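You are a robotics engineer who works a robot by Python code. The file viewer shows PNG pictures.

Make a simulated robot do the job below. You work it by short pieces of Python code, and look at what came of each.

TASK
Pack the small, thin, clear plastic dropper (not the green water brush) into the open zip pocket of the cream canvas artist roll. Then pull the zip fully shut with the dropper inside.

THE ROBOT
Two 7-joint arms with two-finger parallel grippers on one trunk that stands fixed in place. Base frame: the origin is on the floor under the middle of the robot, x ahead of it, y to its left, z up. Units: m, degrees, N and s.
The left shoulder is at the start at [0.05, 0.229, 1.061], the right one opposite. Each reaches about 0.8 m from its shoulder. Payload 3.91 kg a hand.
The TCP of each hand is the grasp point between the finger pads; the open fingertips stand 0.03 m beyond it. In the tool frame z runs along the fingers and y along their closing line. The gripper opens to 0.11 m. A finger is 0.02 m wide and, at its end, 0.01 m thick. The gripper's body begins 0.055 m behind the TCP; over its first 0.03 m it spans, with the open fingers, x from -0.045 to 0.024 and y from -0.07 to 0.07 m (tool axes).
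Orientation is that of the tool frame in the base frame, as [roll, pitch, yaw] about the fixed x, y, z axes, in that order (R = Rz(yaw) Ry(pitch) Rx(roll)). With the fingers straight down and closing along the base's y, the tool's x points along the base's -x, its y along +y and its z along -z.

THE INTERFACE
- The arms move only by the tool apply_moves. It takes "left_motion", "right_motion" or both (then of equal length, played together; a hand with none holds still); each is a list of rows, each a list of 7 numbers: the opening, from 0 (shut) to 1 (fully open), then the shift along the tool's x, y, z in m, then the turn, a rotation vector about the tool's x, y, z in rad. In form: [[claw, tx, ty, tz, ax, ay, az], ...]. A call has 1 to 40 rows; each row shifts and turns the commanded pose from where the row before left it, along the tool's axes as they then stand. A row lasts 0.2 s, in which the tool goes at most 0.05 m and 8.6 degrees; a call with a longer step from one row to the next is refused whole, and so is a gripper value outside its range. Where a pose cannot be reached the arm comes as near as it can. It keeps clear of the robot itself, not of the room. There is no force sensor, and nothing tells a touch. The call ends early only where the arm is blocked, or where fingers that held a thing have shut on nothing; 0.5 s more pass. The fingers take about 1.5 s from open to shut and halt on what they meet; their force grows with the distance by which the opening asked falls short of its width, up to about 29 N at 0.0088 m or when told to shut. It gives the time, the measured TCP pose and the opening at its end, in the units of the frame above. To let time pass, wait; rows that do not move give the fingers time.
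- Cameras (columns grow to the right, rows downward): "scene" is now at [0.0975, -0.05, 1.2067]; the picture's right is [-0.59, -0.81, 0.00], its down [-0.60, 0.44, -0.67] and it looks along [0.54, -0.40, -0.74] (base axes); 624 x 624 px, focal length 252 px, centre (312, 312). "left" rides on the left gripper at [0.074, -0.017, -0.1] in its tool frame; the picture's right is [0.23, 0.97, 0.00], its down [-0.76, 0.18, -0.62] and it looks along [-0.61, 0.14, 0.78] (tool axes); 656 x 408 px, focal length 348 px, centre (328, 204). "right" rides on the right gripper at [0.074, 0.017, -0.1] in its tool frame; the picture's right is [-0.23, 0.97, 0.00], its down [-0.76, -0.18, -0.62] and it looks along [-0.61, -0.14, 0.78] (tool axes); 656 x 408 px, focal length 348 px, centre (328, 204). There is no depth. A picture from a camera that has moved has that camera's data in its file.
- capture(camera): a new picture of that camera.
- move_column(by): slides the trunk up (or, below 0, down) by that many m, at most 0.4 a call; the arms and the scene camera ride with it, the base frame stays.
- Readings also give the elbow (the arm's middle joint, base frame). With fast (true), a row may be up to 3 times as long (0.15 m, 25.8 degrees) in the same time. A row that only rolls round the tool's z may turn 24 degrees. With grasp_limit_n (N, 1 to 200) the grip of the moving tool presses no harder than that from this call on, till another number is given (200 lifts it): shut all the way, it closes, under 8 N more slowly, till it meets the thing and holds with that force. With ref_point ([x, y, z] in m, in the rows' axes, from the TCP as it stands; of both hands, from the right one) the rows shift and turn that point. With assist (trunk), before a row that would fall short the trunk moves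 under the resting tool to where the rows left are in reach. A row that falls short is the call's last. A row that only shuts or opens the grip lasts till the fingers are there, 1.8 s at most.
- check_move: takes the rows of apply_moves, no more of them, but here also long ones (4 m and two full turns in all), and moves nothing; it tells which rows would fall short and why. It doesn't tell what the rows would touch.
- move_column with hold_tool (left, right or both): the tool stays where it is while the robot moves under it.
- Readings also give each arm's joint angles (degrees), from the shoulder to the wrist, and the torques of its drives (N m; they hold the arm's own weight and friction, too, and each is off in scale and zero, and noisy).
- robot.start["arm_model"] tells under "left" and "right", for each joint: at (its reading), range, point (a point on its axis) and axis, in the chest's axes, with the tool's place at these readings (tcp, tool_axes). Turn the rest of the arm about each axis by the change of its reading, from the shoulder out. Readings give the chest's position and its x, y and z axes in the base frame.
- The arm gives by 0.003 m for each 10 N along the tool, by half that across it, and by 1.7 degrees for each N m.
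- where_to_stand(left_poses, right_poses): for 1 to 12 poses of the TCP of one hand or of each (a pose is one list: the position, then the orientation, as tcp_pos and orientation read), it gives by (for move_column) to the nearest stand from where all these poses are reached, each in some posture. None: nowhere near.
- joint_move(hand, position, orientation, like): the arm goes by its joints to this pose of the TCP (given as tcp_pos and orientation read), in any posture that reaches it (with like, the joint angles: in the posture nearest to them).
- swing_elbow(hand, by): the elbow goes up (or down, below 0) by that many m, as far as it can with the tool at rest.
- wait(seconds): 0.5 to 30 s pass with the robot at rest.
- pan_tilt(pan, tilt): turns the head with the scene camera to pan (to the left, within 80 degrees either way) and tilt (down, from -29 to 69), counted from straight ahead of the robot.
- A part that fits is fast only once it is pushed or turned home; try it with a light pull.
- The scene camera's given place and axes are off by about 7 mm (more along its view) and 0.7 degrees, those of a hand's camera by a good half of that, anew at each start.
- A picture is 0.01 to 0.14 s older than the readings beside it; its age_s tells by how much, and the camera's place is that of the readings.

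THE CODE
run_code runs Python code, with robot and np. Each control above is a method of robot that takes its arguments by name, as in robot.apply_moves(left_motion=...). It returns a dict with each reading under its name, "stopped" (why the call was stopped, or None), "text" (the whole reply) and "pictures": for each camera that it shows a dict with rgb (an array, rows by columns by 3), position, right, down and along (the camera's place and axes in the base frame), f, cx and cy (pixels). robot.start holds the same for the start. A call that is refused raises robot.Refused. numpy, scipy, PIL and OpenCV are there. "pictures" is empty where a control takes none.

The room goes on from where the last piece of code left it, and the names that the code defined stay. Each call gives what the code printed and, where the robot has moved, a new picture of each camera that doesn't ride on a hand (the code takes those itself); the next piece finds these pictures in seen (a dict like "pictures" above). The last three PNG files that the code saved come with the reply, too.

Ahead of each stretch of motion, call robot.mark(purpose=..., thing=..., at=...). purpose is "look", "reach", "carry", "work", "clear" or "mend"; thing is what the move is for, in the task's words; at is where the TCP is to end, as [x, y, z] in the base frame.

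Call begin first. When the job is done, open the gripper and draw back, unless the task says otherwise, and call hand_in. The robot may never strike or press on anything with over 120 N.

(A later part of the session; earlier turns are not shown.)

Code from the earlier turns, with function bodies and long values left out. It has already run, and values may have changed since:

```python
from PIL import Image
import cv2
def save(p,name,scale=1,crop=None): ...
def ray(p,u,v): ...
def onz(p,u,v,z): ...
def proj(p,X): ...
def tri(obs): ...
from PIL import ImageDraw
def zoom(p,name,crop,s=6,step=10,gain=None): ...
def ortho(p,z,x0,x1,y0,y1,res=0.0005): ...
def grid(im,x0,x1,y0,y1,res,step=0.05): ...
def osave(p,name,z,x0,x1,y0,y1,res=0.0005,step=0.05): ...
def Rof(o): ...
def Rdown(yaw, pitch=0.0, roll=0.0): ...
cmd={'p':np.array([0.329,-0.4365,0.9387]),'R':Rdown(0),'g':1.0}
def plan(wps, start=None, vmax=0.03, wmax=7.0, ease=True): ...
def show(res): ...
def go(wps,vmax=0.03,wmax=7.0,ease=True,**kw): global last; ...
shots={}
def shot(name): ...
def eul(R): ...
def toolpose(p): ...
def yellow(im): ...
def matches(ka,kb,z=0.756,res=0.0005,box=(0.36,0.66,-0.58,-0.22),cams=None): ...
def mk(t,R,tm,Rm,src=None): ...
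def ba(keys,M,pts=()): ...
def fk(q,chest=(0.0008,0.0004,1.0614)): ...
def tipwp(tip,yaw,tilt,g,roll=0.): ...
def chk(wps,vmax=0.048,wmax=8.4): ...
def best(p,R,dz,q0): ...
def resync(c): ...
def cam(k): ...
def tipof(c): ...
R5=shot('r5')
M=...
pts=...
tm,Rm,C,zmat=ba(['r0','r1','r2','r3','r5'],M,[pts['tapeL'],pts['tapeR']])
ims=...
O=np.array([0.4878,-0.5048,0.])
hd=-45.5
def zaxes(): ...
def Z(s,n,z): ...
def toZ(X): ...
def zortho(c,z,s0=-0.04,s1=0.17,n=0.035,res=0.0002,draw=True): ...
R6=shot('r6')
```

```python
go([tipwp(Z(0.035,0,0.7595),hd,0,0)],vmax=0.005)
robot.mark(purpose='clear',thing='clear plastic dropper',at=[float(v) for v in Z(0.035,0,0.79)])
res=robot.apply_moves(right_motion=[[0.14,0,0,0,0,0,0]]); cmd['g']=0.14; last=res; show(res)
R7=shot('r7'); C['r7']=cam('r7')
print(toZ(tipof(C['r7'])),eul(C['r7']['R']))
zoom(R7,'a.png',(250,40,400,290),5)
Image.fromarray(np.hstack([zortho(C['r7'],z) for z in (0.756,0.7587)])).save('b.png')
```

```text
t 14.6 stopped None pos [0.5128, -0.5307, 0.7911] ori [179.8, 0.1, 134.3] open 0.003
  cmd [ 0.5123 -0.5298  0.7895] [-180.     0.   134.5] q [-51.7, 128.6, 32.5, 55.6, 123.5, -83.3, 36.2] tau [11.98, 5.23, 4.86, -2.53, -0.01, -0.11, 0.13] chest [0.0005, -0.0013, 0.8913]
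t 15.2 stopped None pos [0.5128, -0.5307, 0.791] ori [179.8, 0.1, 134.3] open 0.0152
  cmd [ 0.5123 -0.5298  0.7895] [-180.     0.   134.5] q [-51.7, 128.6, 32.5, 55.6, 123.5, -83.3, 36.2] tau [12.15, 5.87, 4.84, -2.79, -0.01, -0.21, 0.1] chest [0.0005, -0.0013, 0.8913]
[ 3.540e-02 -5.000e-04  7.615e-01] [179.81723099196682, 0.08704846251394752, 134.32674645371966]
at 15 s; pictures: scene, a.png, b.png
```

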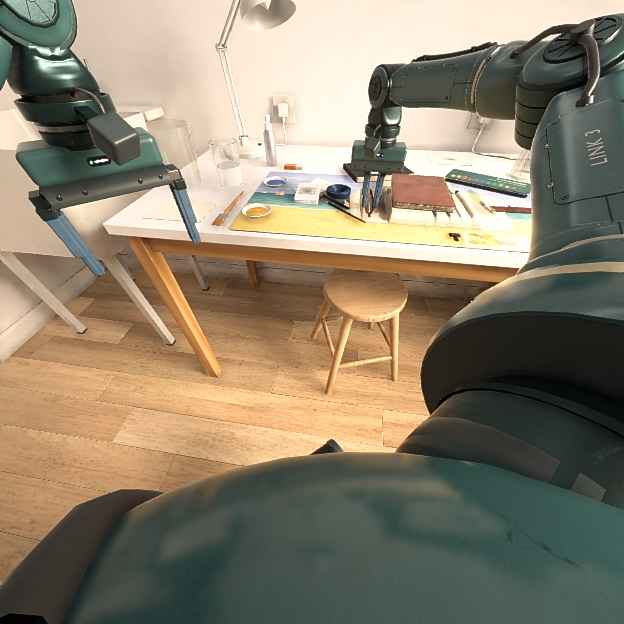

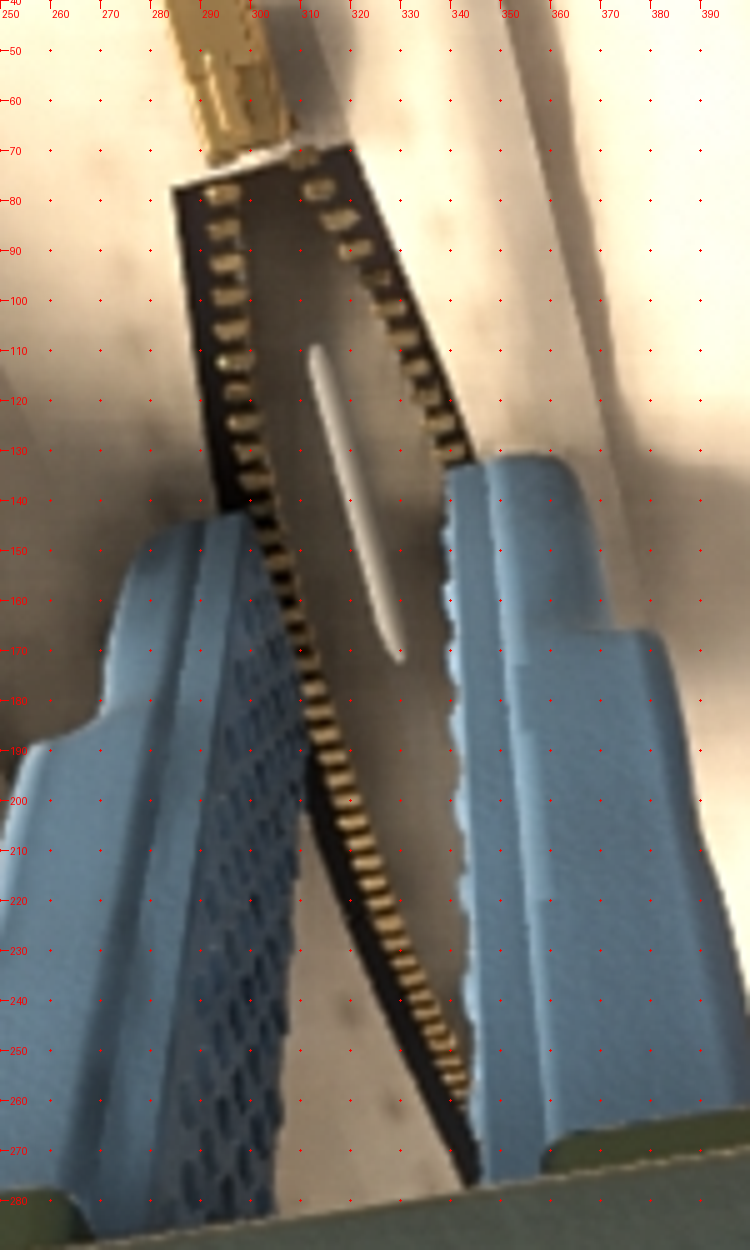

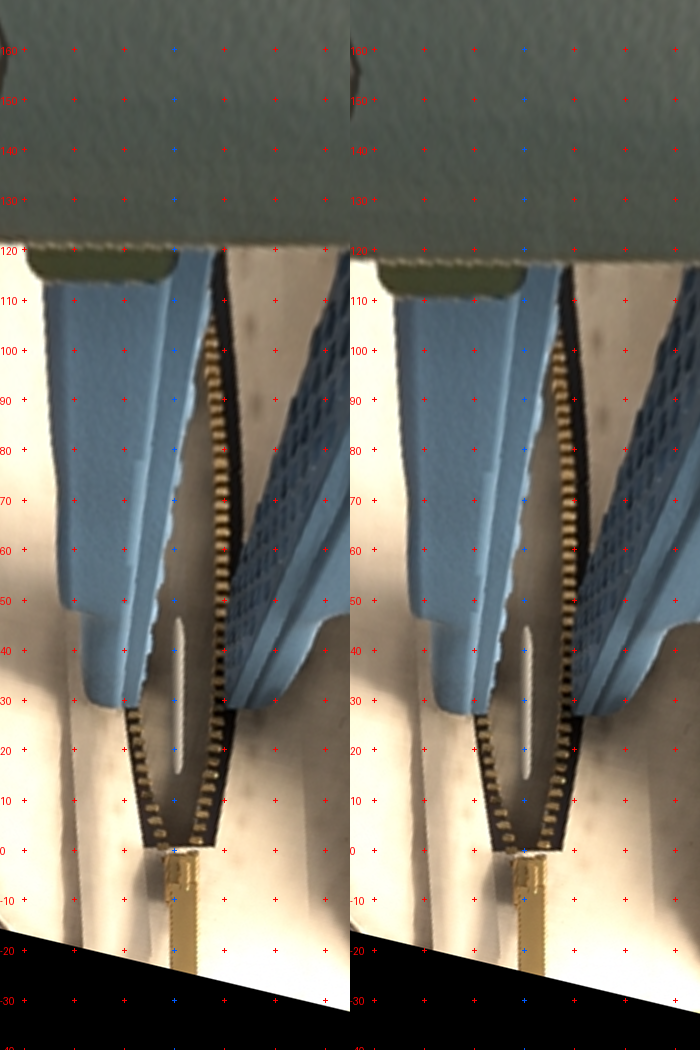

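```python
w=[tipwp(Z(0.028,0,0.772),hd,4,.14),tipwp(Z(0.0,0,0.778),hd,18,.14),tipwp(Z(-0.013,0,0.773),hd,25,.14)]
print(chk(w+[tipwp(Z(-0.013,0,0.764),hd,25,.14),tipwp(Z(-0.013,0,0.764),hd,20,.14),tipwp(Z(0.145,0,0.764),hd,20,.14)],vmax=0.015))
robot.mark(purpose='reach',thing='zip pull tab',at=[float(v) for v in tipwp(Z(-0.013,0,0.764),hd,25,.14)[0]])
go(w,vmax=0.02,wmax=6)
R8=shot('r8'); C['r8']=cam('r8'); save(R8,'r8.png',2)
M=sum([matches(a,b,z=zmat,cams=C) for a,b in [('r0','r1'),('r1','r2'),('r0','r2'),('r2','r3'),('r1','r3'),('r1','r5'),('r0','r5'),('r2','r5'),('r1','r8'),('r5','r8')]],[])
pts['tapeL']+=[('r6',285.4,72.2),('r7',284.1,77.4)];pts['tapeR']+=[('r6',320.3,63.6),('r7',320.3,68.4)]
tm,Rm,C,zmat=ba(['r0','r1','r2','r3','r5','r6','r7','r8'],M,[pts['tapeL'],pts['tapeR']])
for n in ('tapeL','tapeR'):
    X,e=tri([(C[k],u,v) for k,u,v in pts[n]]);print(n,toZ(X),e)
print(toZ(tipof(C['r7'])),toZ(tipof(C['r8'])),eul(C['r8']['R']))
zoom(R8,'a.png',(260,70,400,270),6)
```

```text
(17, 'every row is in reach')
t 16.9 stopped None pos [0.4703, -0.4879, 0.8006] ori [179.9, 24.7, 134.4] open 0.0152
  cmd [ 0.4698 -0.4865  0.8002] [-180.    25.   134.5] q [-22.9, 117.5, 18.1, 99.8, 90.5, -69.0, 69.4] tau [8.74, 8.24, 6.6, -1.85, -0.44, -0.03, 0.17] chest [0.0005, -0.0013, 0.8913]
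mount dt mm [-0.01  1.79  1.12] [0.27 0.19 0.54] rot [ 0.27 -0.07 -0.16] z 0.7531 +- 0.0006 finger [-0.42  0.92 -0.33]
rms [0.36, 0.61, 0.78, 0.38] 189
tapeL [-6.000e-04 -6.800e-03  7.599e-01] [array([-0.1, -0.1]), array([0.2, 0.1]), array([-0.5,  0.2]), array([ 0., -0.]), array([ 0.5, -0.2])]
tapeR [-3.000e-04  6.700e-03  7.592e-01] [array([ 0.3, -0. ]), array([ 0.2, -0.2]), array([-0.2,  0.2]), array([-0.4,  0.5]), array([-0.1,  0.4])]
[ 3.540e-02 -3.000e-04  7.615e-01] [-1.220e-02 -4.000e-04  7.735e-01] [179.95104422524048, 24.731022347586674, 134.42506956658133]
at 17 s; pictures: scene, r8.png, a.png
```

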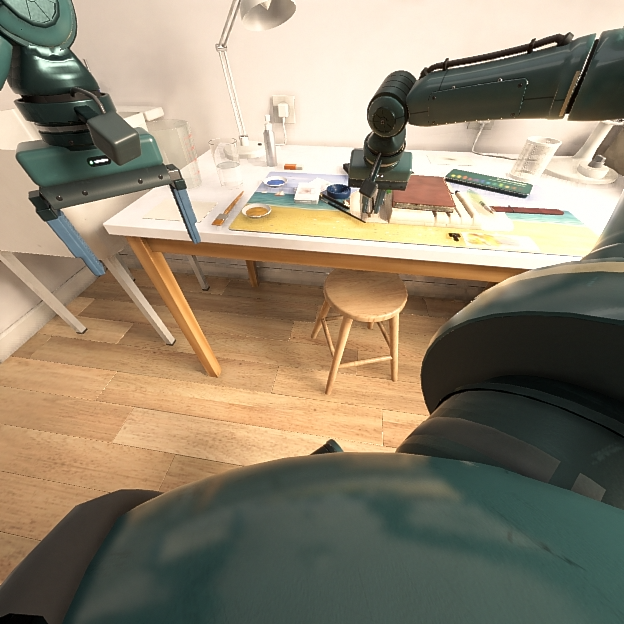

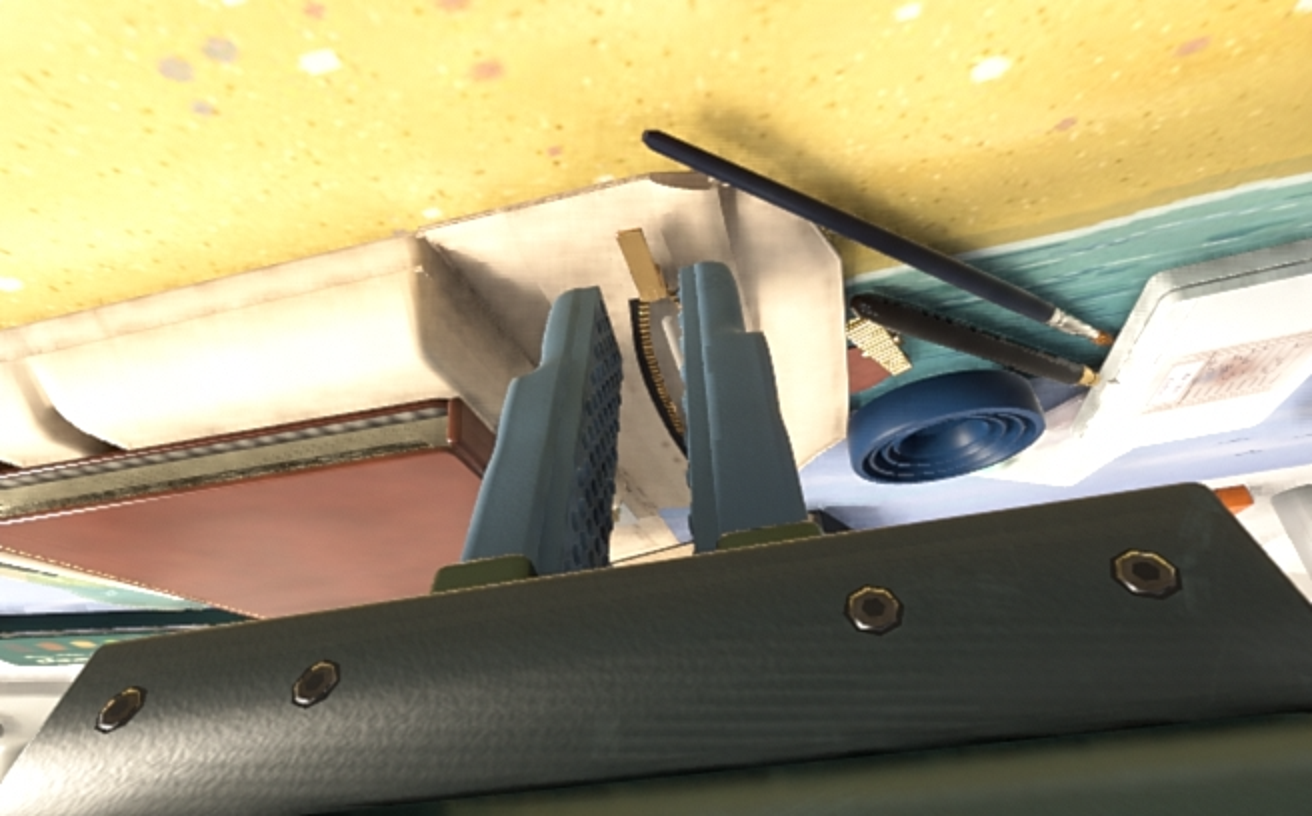

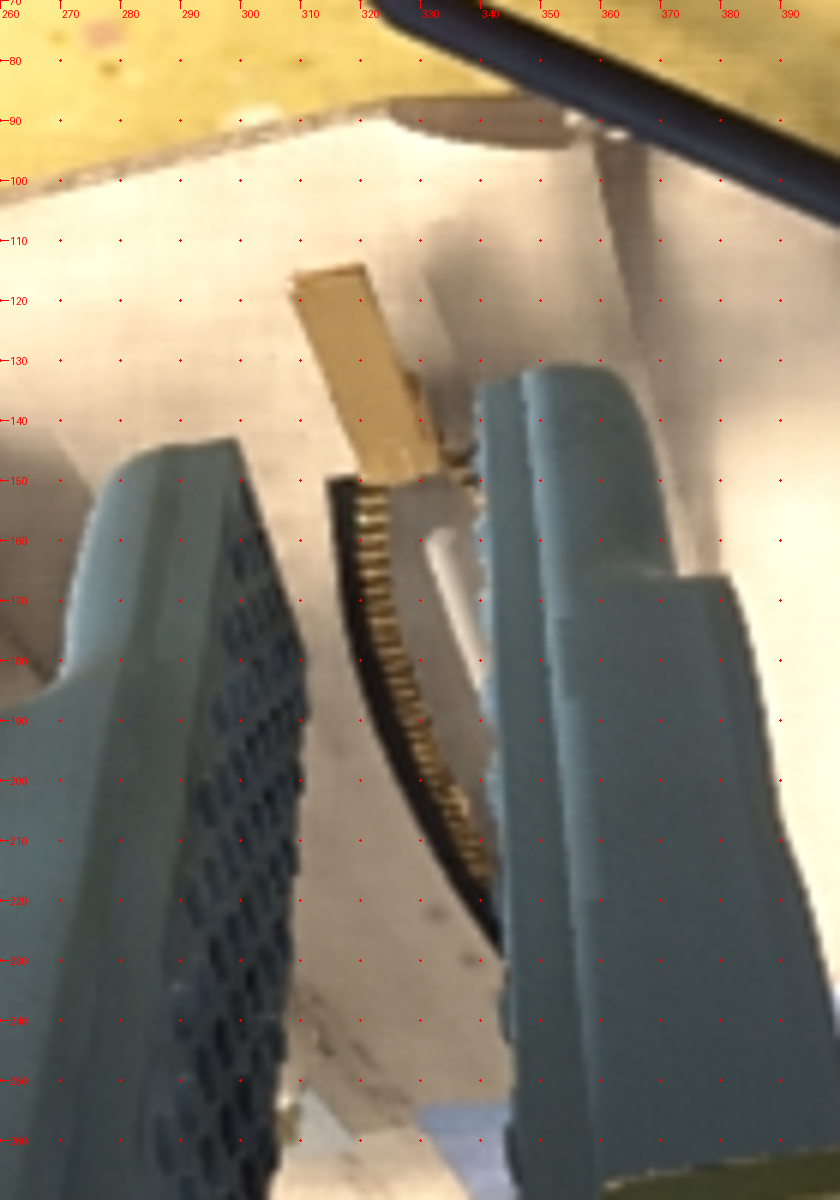

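```python
for n,ob in {'tabL':[('r0',309.3,208.6),('r1',196.7,125.8),('r5',212.8,71.2),('r8',308.2,118)],'tabR':[('r0',313.3,210.6),('r1',204.3,129.2),('r5',223.3,70),('r8',320,115.3)],
 'sliderL':[('r5',228.7,121.3),('r6',293,67.8),('r7',292.2,73),('r8',320.8,151)],
 'sliderRearR':[('r5',235.2,101),('r6',301.5,35.5),('r8',329.5,132.5)],
 'bulb start':[('r7',313,108.5),('r8',333,158)],
 'canvas edge':[('r1',214.5,121.5),('r5',233,55.5),('r8',324.5,87)]}.items():
    X,e=tri([(C[k],u,v) for k,u,v in ob]);print(n,toZ(X),e)
Image.fromarray(np.hstack([zortho(C[k],0.7635,-0.045,0.03,0.015,0.0001) for k in ('r1','r5','r7','r8')])).save('b.png')
```

```text
tabL [-0.0284 -0.0027  0.7644] [array([ 0. , -0.1]), array([0.2, 0.2]), array([-0.3,  0.1]), array([-0.1, -0.1])]
tabR [-0.0283  0.0022  0.7642] [array([ 0.2, -0.1]), array([-0.1,  0. ]), array([-0.1,  0.4]), array([ 0.1, -0.2])]
sliderL [-0.0021 -0.0032  0.762 ] [array([-0.2,  0.5]), array([-0.2, -0.1]), array([-0.1, -0.4]), array([ 0.3, -0.3])]
sliderRearR [-0.0119  0.0028  0.7605] [array([0.4, 0.2]), array([-0.1, -0.4]), array([-0.4,  0.2])]
bulb start [ 1.56e-02 -4.00e-04  7.55e-01] [array([-0.,  0.]), array([ 0., -0.])]
canvas edge [-0.0313  0.0056  0.7535] [array([ 0. , -0.6]), array([0.7, 0.1]), array([-0.2,  1. ])]
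at 17 s; pictures: b.png
```

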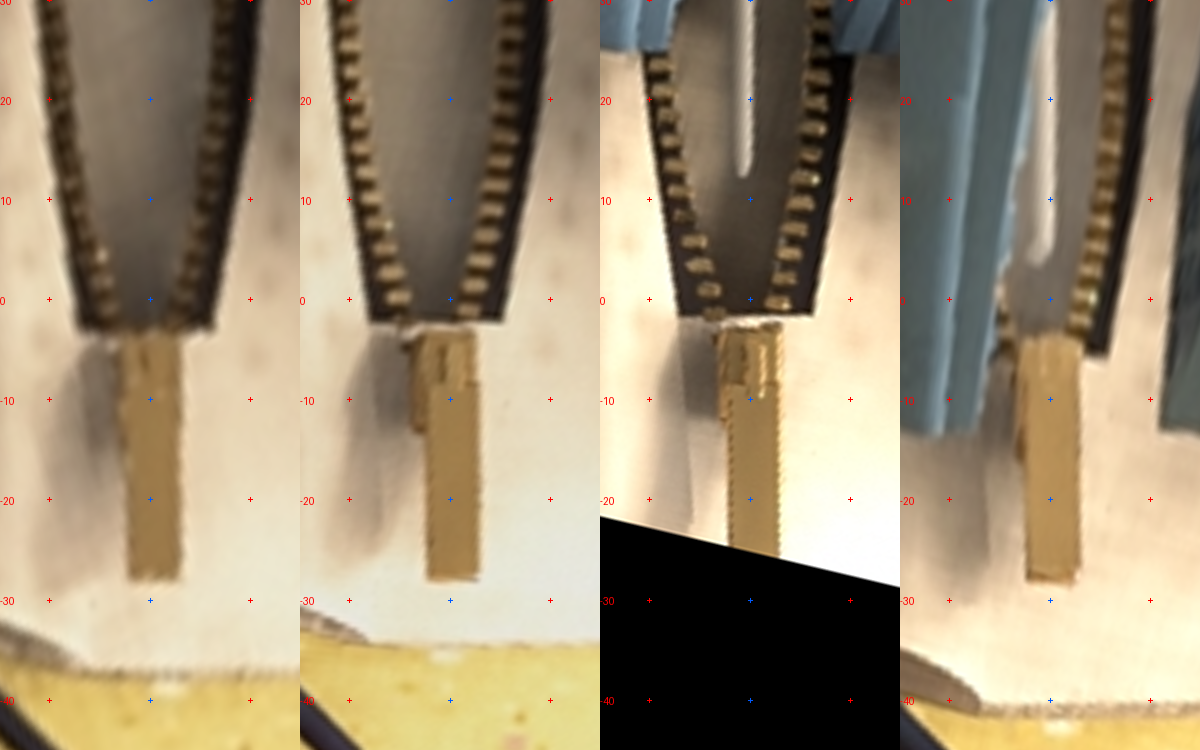

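```python
go([tipwp(Z(-0.0138,0,0.7640),hd,25,.14)],vmax=0.006)
shot('r9'); C['r9']=cam('r9'); print(toZ(tipof(C['r9'])))
res=robot.apply_moves(right_motion=[[0,0,0,0,0,0,0]],grasp_limit_n=20); cmd['g']=0.; last=res; show(res)
R10=shot('r10'); C['r10']=cam('r10'); print(toZ(tipof(C['r10'])))
zoom(shots['r9'],'a.png',(260,70,400,220),6)
zoom(R10,'b.png',(260,70,400,220),6)
```

```text
t 17.8 stopped None pos [0.4698, -0.4851, 0.7911] ori [179.9, 24.7, 134.4] open 0.0152
  cmd [ 0.4692 -0.4859  0.7912] [-180.    25.   134.5] q [-23.8, 117.4, 17.8, 100.4, 89.6, -67.9, 70.5] tau [8.51, 8.19, 6.28, -1.97, -0.39, -0.02, 0.08] chest [0.0005, -0.0013, 0.8913]
[-0.0138  0.0008  0.7639]
t 19.1 stopped None pos [0.4693, -0.4859, 0.7908] ori [179.9, 24.8, 134.5] open 0.0049
  cmd [ 0.4692 -0.4859  0.7912] [-180.    25.   134.5] q [-23.7, 117.3, 17.7, 100.4, 89.6, -68.0, 70.3] tau [8.76, 8.46, 7.47, -1.3, -0.02, 0.64, 0.19] chest [0.0004, -0.0014, 0.8913]
[-0.0135  0.      0.7643]
at 19 s; pictures: scene, a.png, b.png
```

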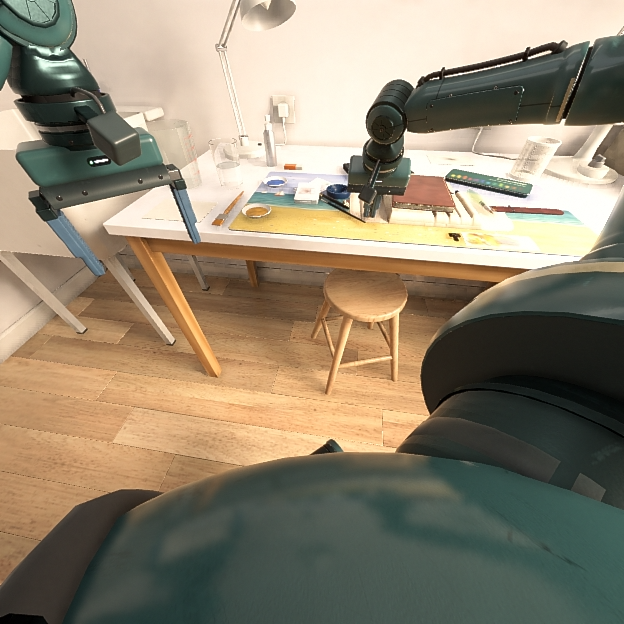

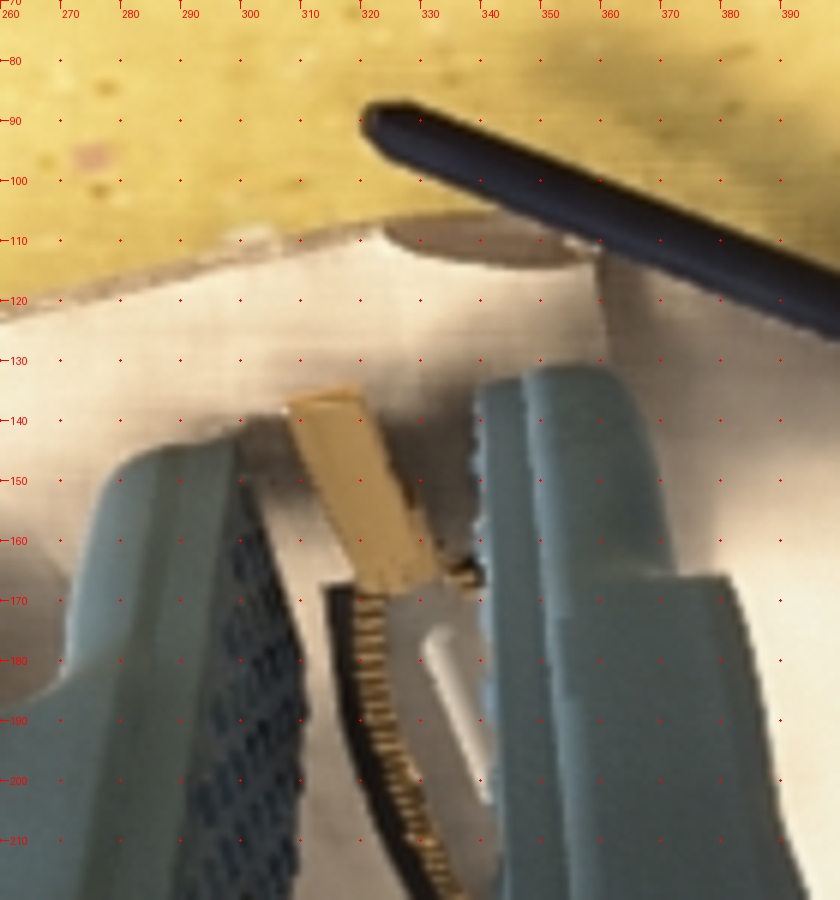

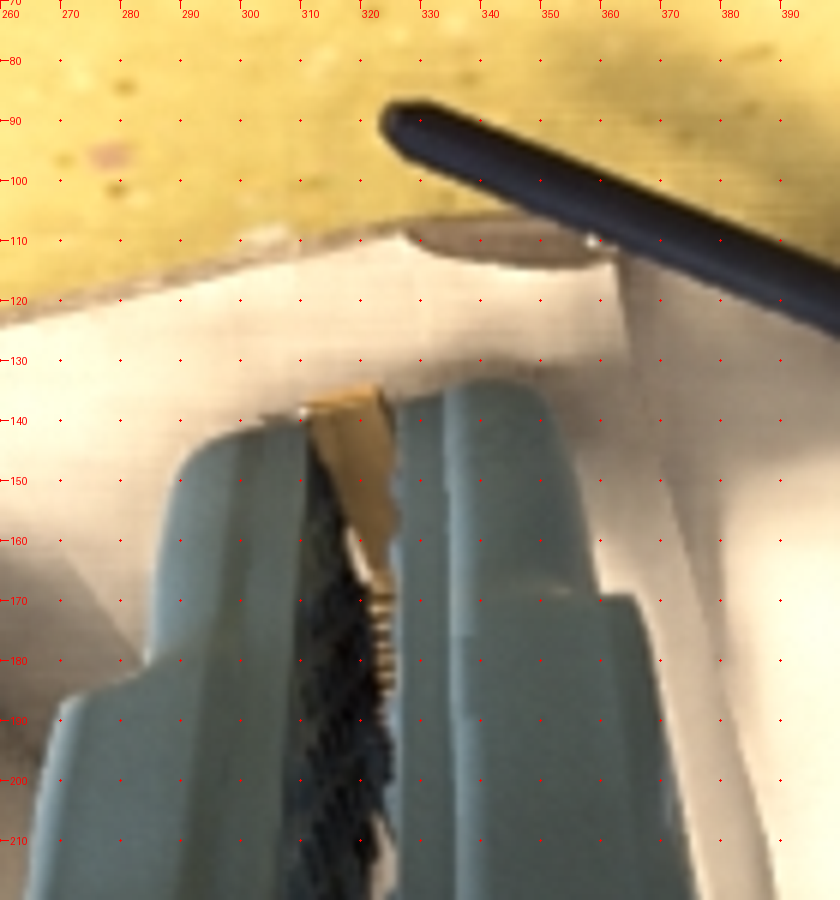

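```python
H0=Z(-0.007,0,0.763); hloc=cmd['R'].T@(H0-cmd['p'])
def hwp(s,tilt,n=0.,z=0.763):
    R=Rdown(hd,-tilt); return (Z(s,n,z)-R@hloc,R,0.)
robot.mark(purpose='work',thing='zip of the artist roll pocket',at=[float(v) for v in hwp(0.142,20)[0]])
go([hwp(0.003,20),hwp(0.022,20)],vmax=0.007,wmax=3)
R11=shot('r11'); C['r11']=cam('r11'); print(toZ(tipof(C['r11'])),toZ(C['r11']['t']+C['r11']['R']@hloc))
save(R11,'a.png',2)
zoom(R11,'b.png',(260,50,400,200),6)
Image.fromarray(np.hstack([zortho(C[k],0.7535,-0.07,0.03,0.06,0.0002) for k in ('r10','r11')])).save('c.png')
```

```text
t 20.7 stopped None pos [0.491, -0.5077, 0.7917] ori [-179.7, 19.8, 134.7] open 0.0047
  cmd [ 0.4913 -0.5084  0.7928] [180.   20.  134.5] q [-31.7, 120.5, 22.1, 87.9, 99.1, -68.1, 59.8] tau [10.09, 9.16, 7.5, -2.46, -0.28, 0.81, 0.15] chest [0.0004, -0.0014, 0.8913]
[1.480e-02 1.000e-04 7.642e-01] [2.150e-02 1.000e-04 7.626e-01]
at 21 s; pictures: scene, a.png, b.png, c.png
```

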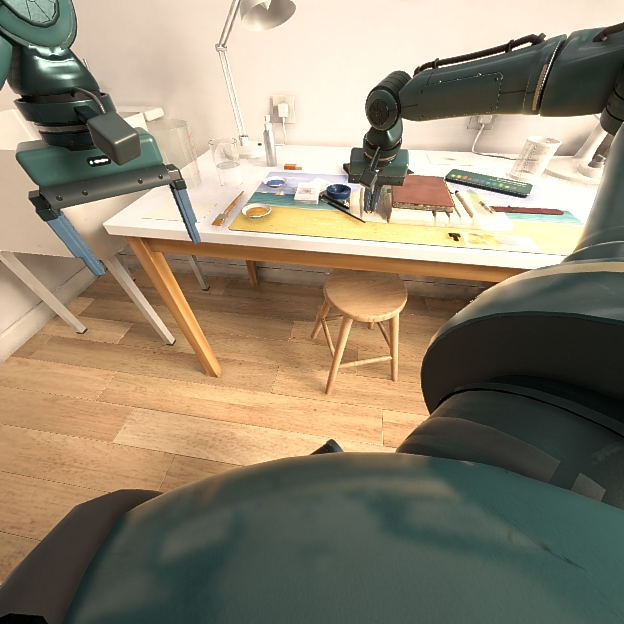

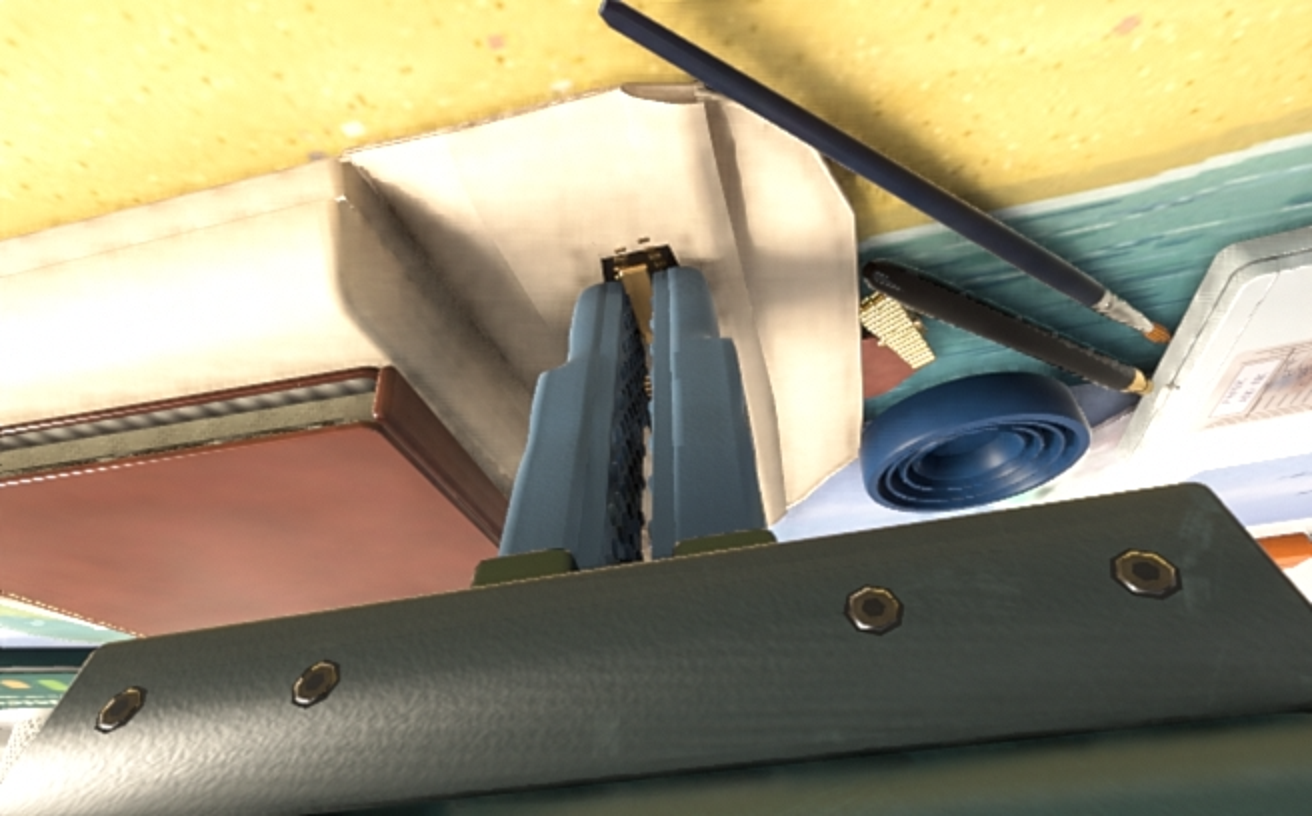

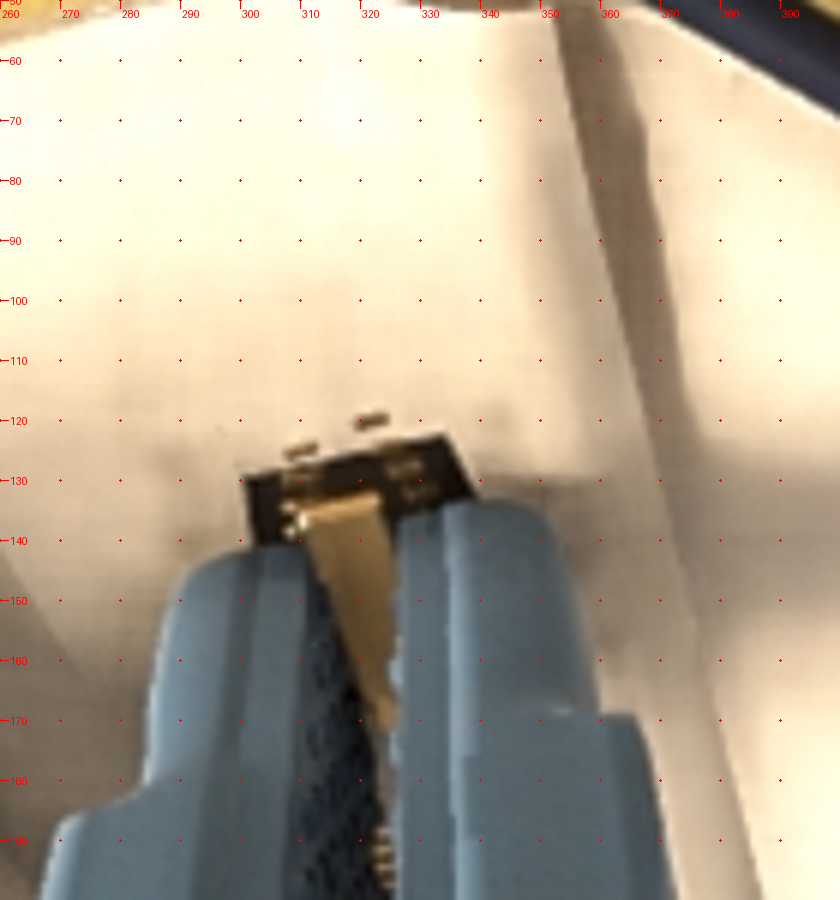

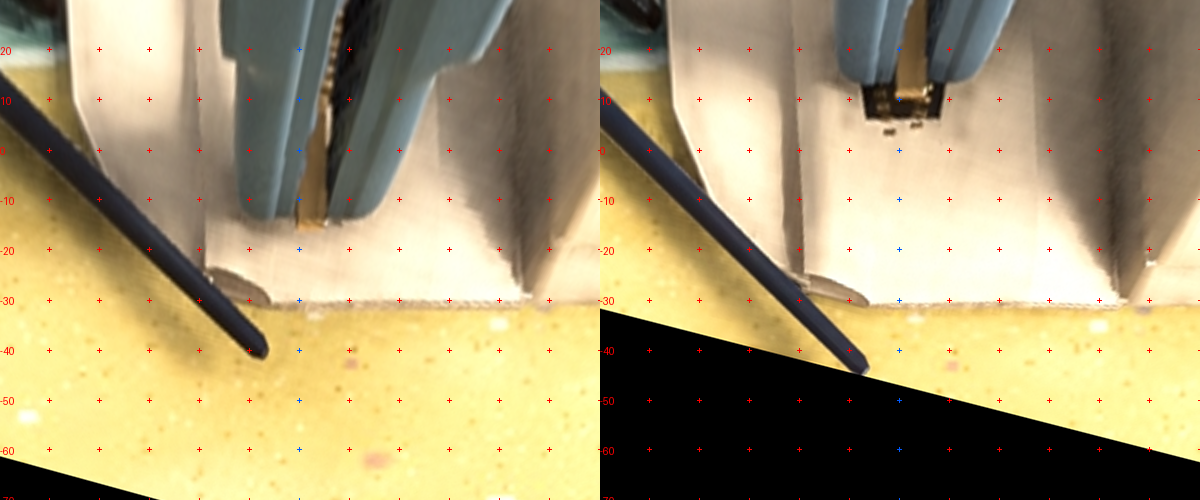

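```python
go([hwp(0.139,20)],vmax=0.009,wmax=3)
R12=shot('r12'); C['r12']=cam('r12'); print(toZ(tipof(C['r12'])),toZ(C['r12']['t']+C['r12']['R']@hloc))
save(R12,'a.png',2)
zoom(R12,'b.png',(250,20,400,230),5)
zoom(seen['scene'],'c.png',(320,150,430,240),10)
```

```text
t 23.8 stopped None pos [0.5723, -0.5914, 0.7932] ori [179.9, 19.7, 134.5] open 0.0047
  cmd [ 0.5733 -0.5919  0.7928] [180.   20.  134.5] q [-58.7, 131.9, 34.3, 44.9, 115.9, -67.5, 32.8] tau [13.01, 6.39, 4.83, -3.75, -0.14, 0.97, 0.04] chest [0.0002, -0.0012, 0.8913]
[ 0.1315 -0.0009  0.7651] [ 0.1382 -0.0009  0.7635]
at 24 s; pictures: scene, a.png, b.png, c.png
```

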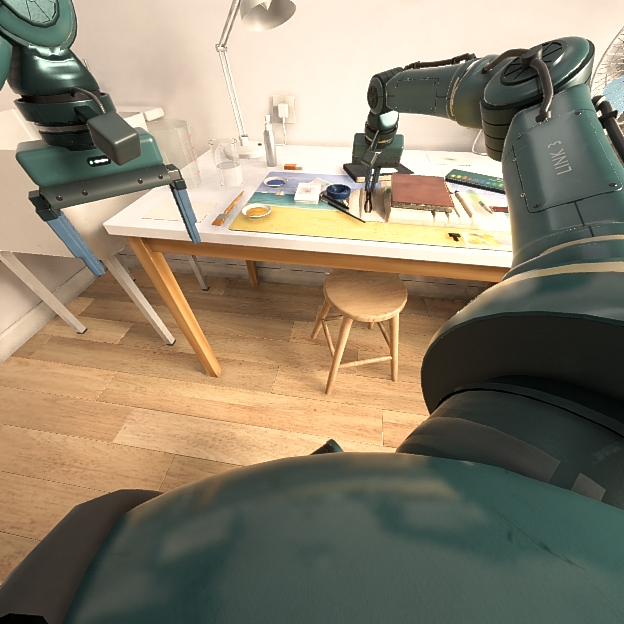

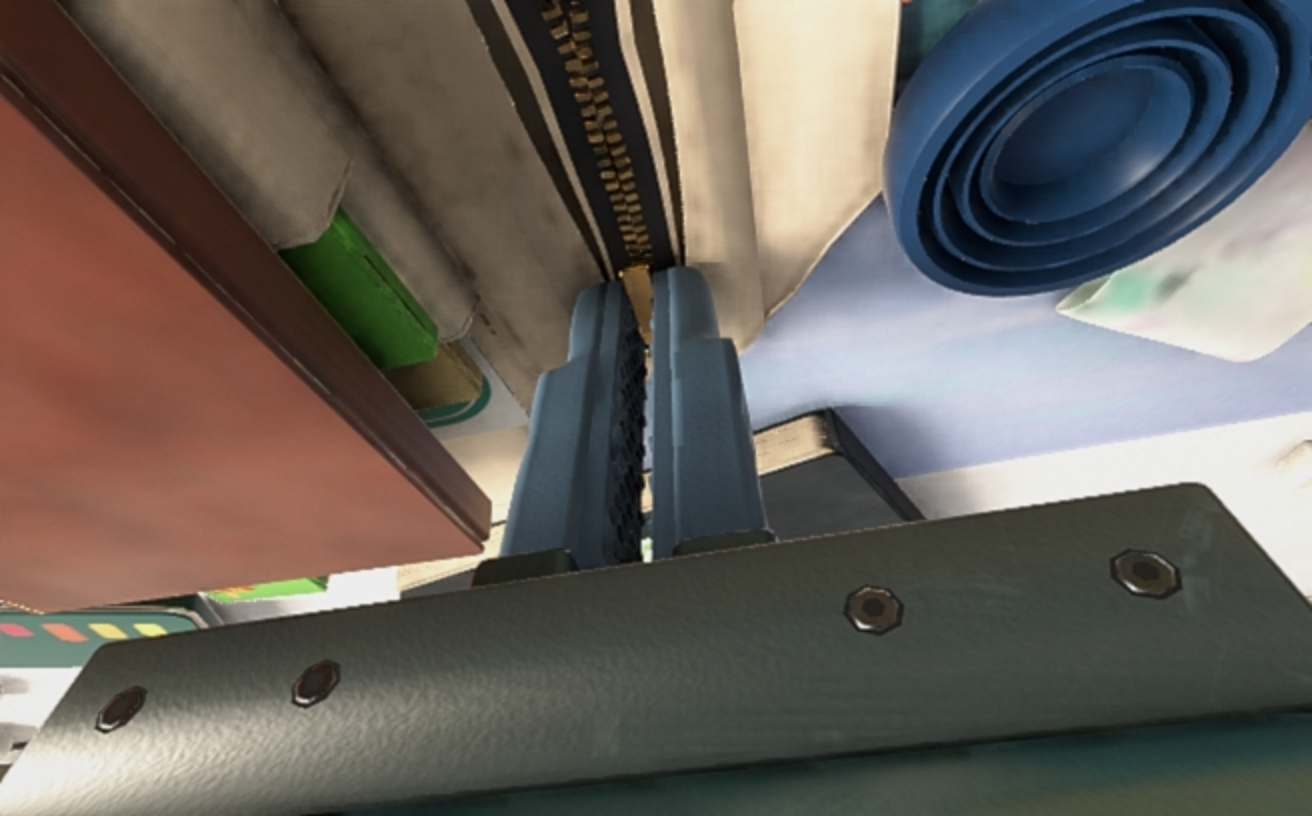

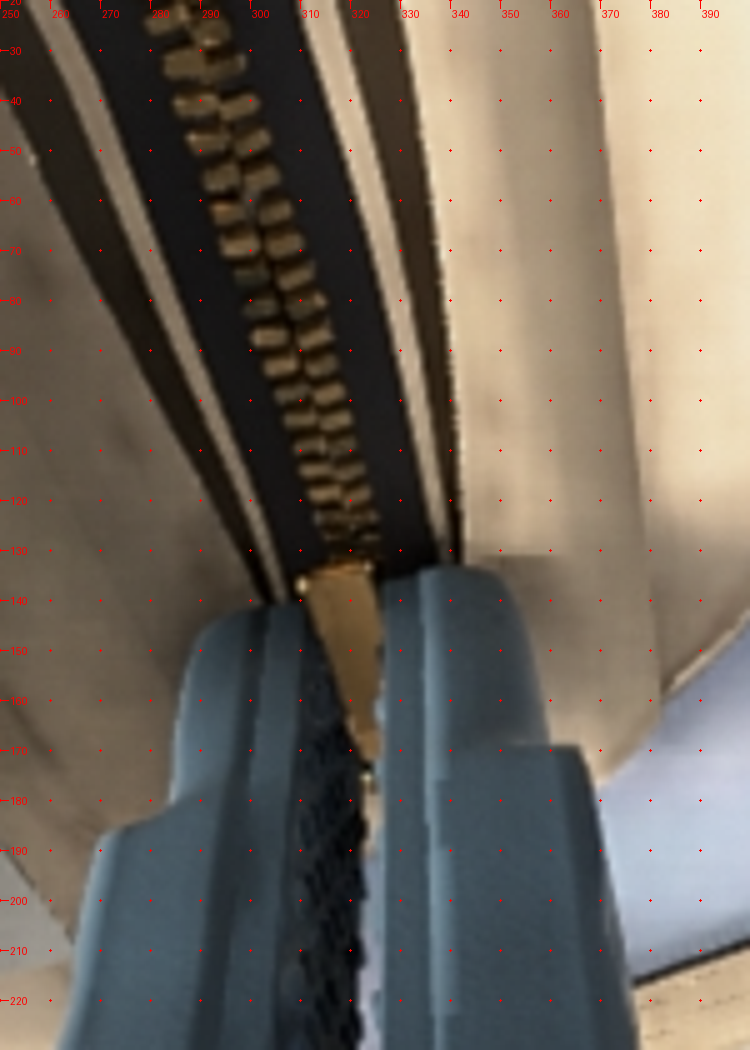

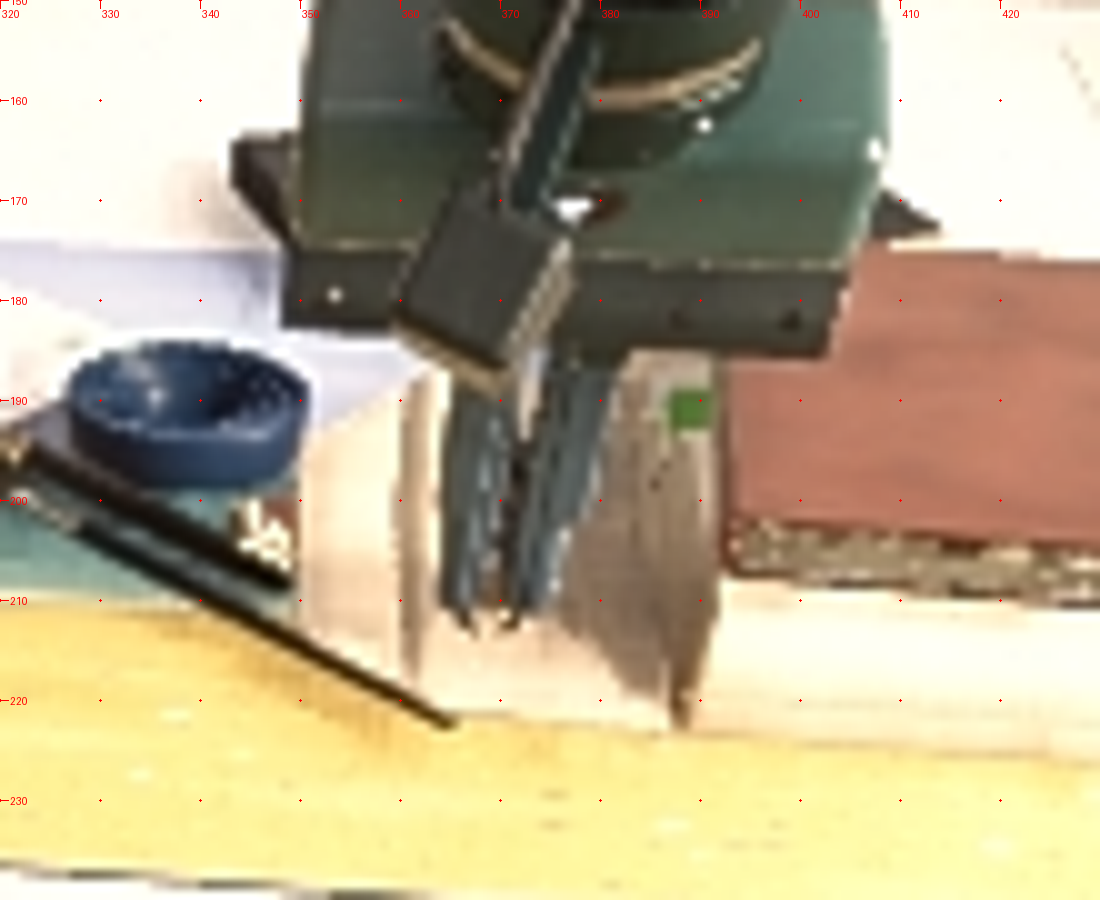

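```python
go([hwp(0.144,20)],vmax=0.003,wmax=3)
R13=shot('r13'); C['r13']=cam('r13'); print(toZ(tipof(C['r13'])),toZ(C['r13']['t']+C['r13']['R']@hloc))
zoom(R13,'b.png',(250,20,400,230),5)
Image.fromarray(np.hstack([zortho(C[k],0.7535,0.07,0.19,0.06,0.0002) for k in ('r1','r12','r13')])).save('c.png')
def shift(ka,kb,z=0.7605):
    # travel of the hand over the zip's teeth between two pictures
    A=dict(C[ka]);B=dict(C[ka]);B['rgb']=C[kb]['rgb']
    a=zortho(A,z,0.07,0.115,0.03,0.0001,False).astype(np.float32).mean(2);b=zortho(B,z,0.07,0.115,0.03,0.0001,False).astype(np.float32).mean(2)
    c=cv2.matchTemplate(b,a[30:300,30:-30],cv2.TM_CCOEFF_NORMED);y,x=np.unravel_index(c.argmax(),c.shape);return (y-30)*0.1,(x-30)*0.1,c.max()
print(shift('r12','r13'))
```

```text
t 24.6 stopped None pos [0.5772, -0.5953, 0.7935] ori [179.9, 19.8, 134.3] open 0.0044
  cmd [ 0.5769 -0.5954  0.7928] [180.   20.  134.5] q [-60.5, 133.0, 35.1, 41.6, 116.9, -68.0, 31.4] tau [13.99, 5.68, 4.51, -3.65, -0.35, 0.99, -0.07] chest [0.0004, -0.0012, 0.8913]
[1.370e-01 7.000e-04 7.651e-01] [1.437e-01 6.000e-04 7.635e-01]
(np.float64(0.2), np.float64(-0.5), np.float32(0.9886576))
at 25 s; pictures: scene, b.png, c.png
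```

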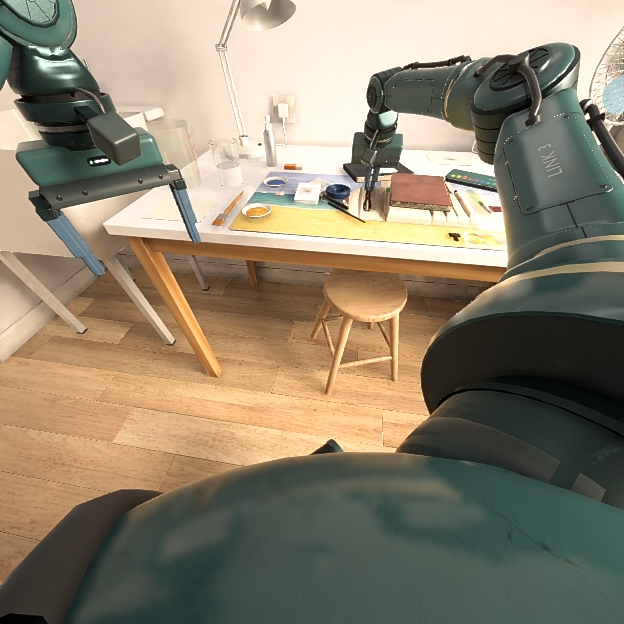

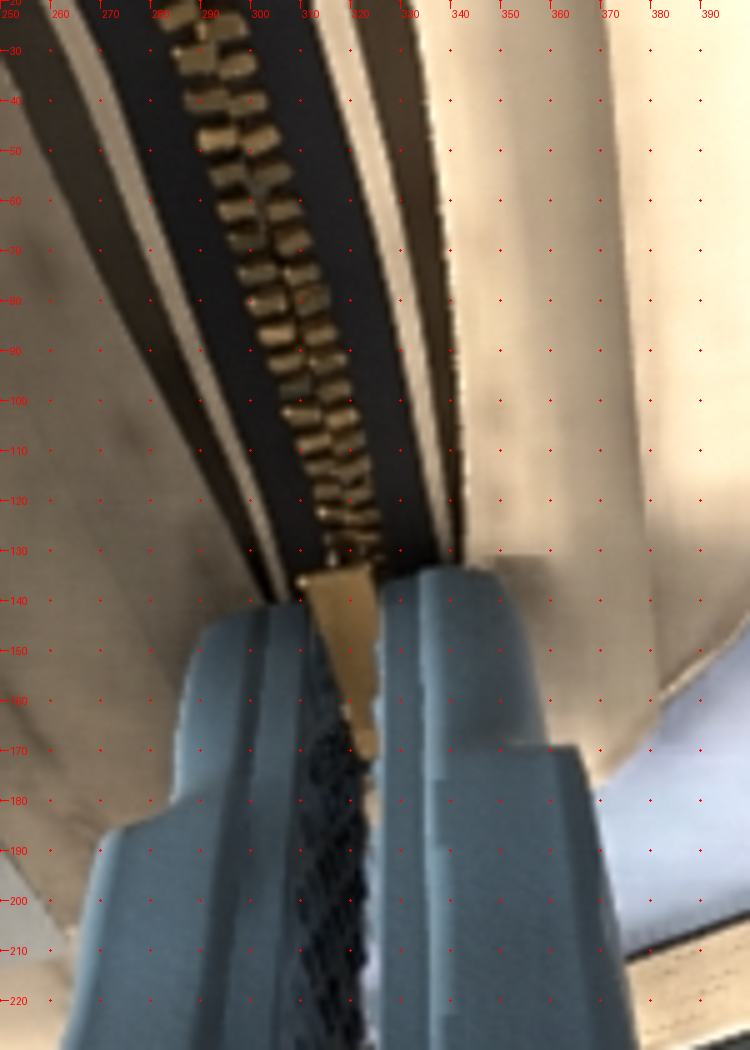

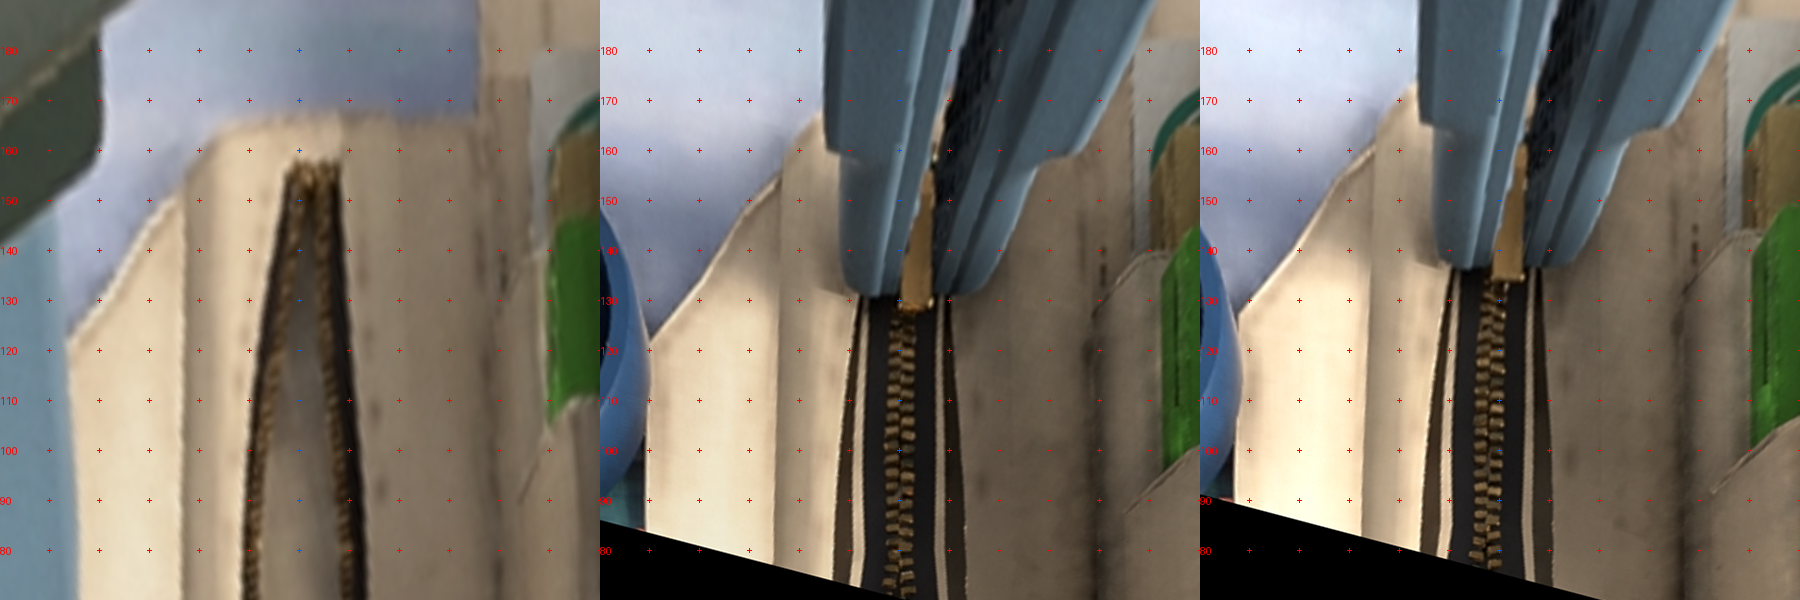

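```python
robot.mark(purpose='clear',thing='zip pull tab',at=[float(v) for v in cmd['p']])
res=robot.apply_moves(right_motion=[[0.2,0,0,0,0,0,0]]); cmd['g']=0.2; last=res; show(res)
R14=shot('r14'); C['r14']=cam('r14'); print(toZ(tipof(C['r14'])))
acc=np.mean([robot.capture(camera='right')['pictures']['right']['rgb'].astype(float) for i in range(6)],0)
C['r14']['rgb']=acc
zoom(C['r14'],'a.png',(285,110,365,205),11)
Image.fromarray(np.hstack([zortho(C[k],0.7605,0.10,0.17,0.02,0.0001) for k in ('r1','r12','r14')])).save('c.png')
```

```text
t 25.4 stopped None pos [0.5776, -0.5959, 0.7931] ori [179.9, 19.8, 134.3] open 0.0225
  cmd [ 0.5769 -0.5954  0.7928] [180.   20.  134.5] q [-60.8, 133.2, 35.2, 41.1, 117.1, -68.1, 31.1] tau [13.99, 4.16, 3.66, -2.74, -0.24, 0.11, 0.12] chest [0.0005, -0.0013, 0.8913]
[1.381e-01 3.000e-04 7.649e-01]
at 25 s; pictures: scene, a.png, c.png
```

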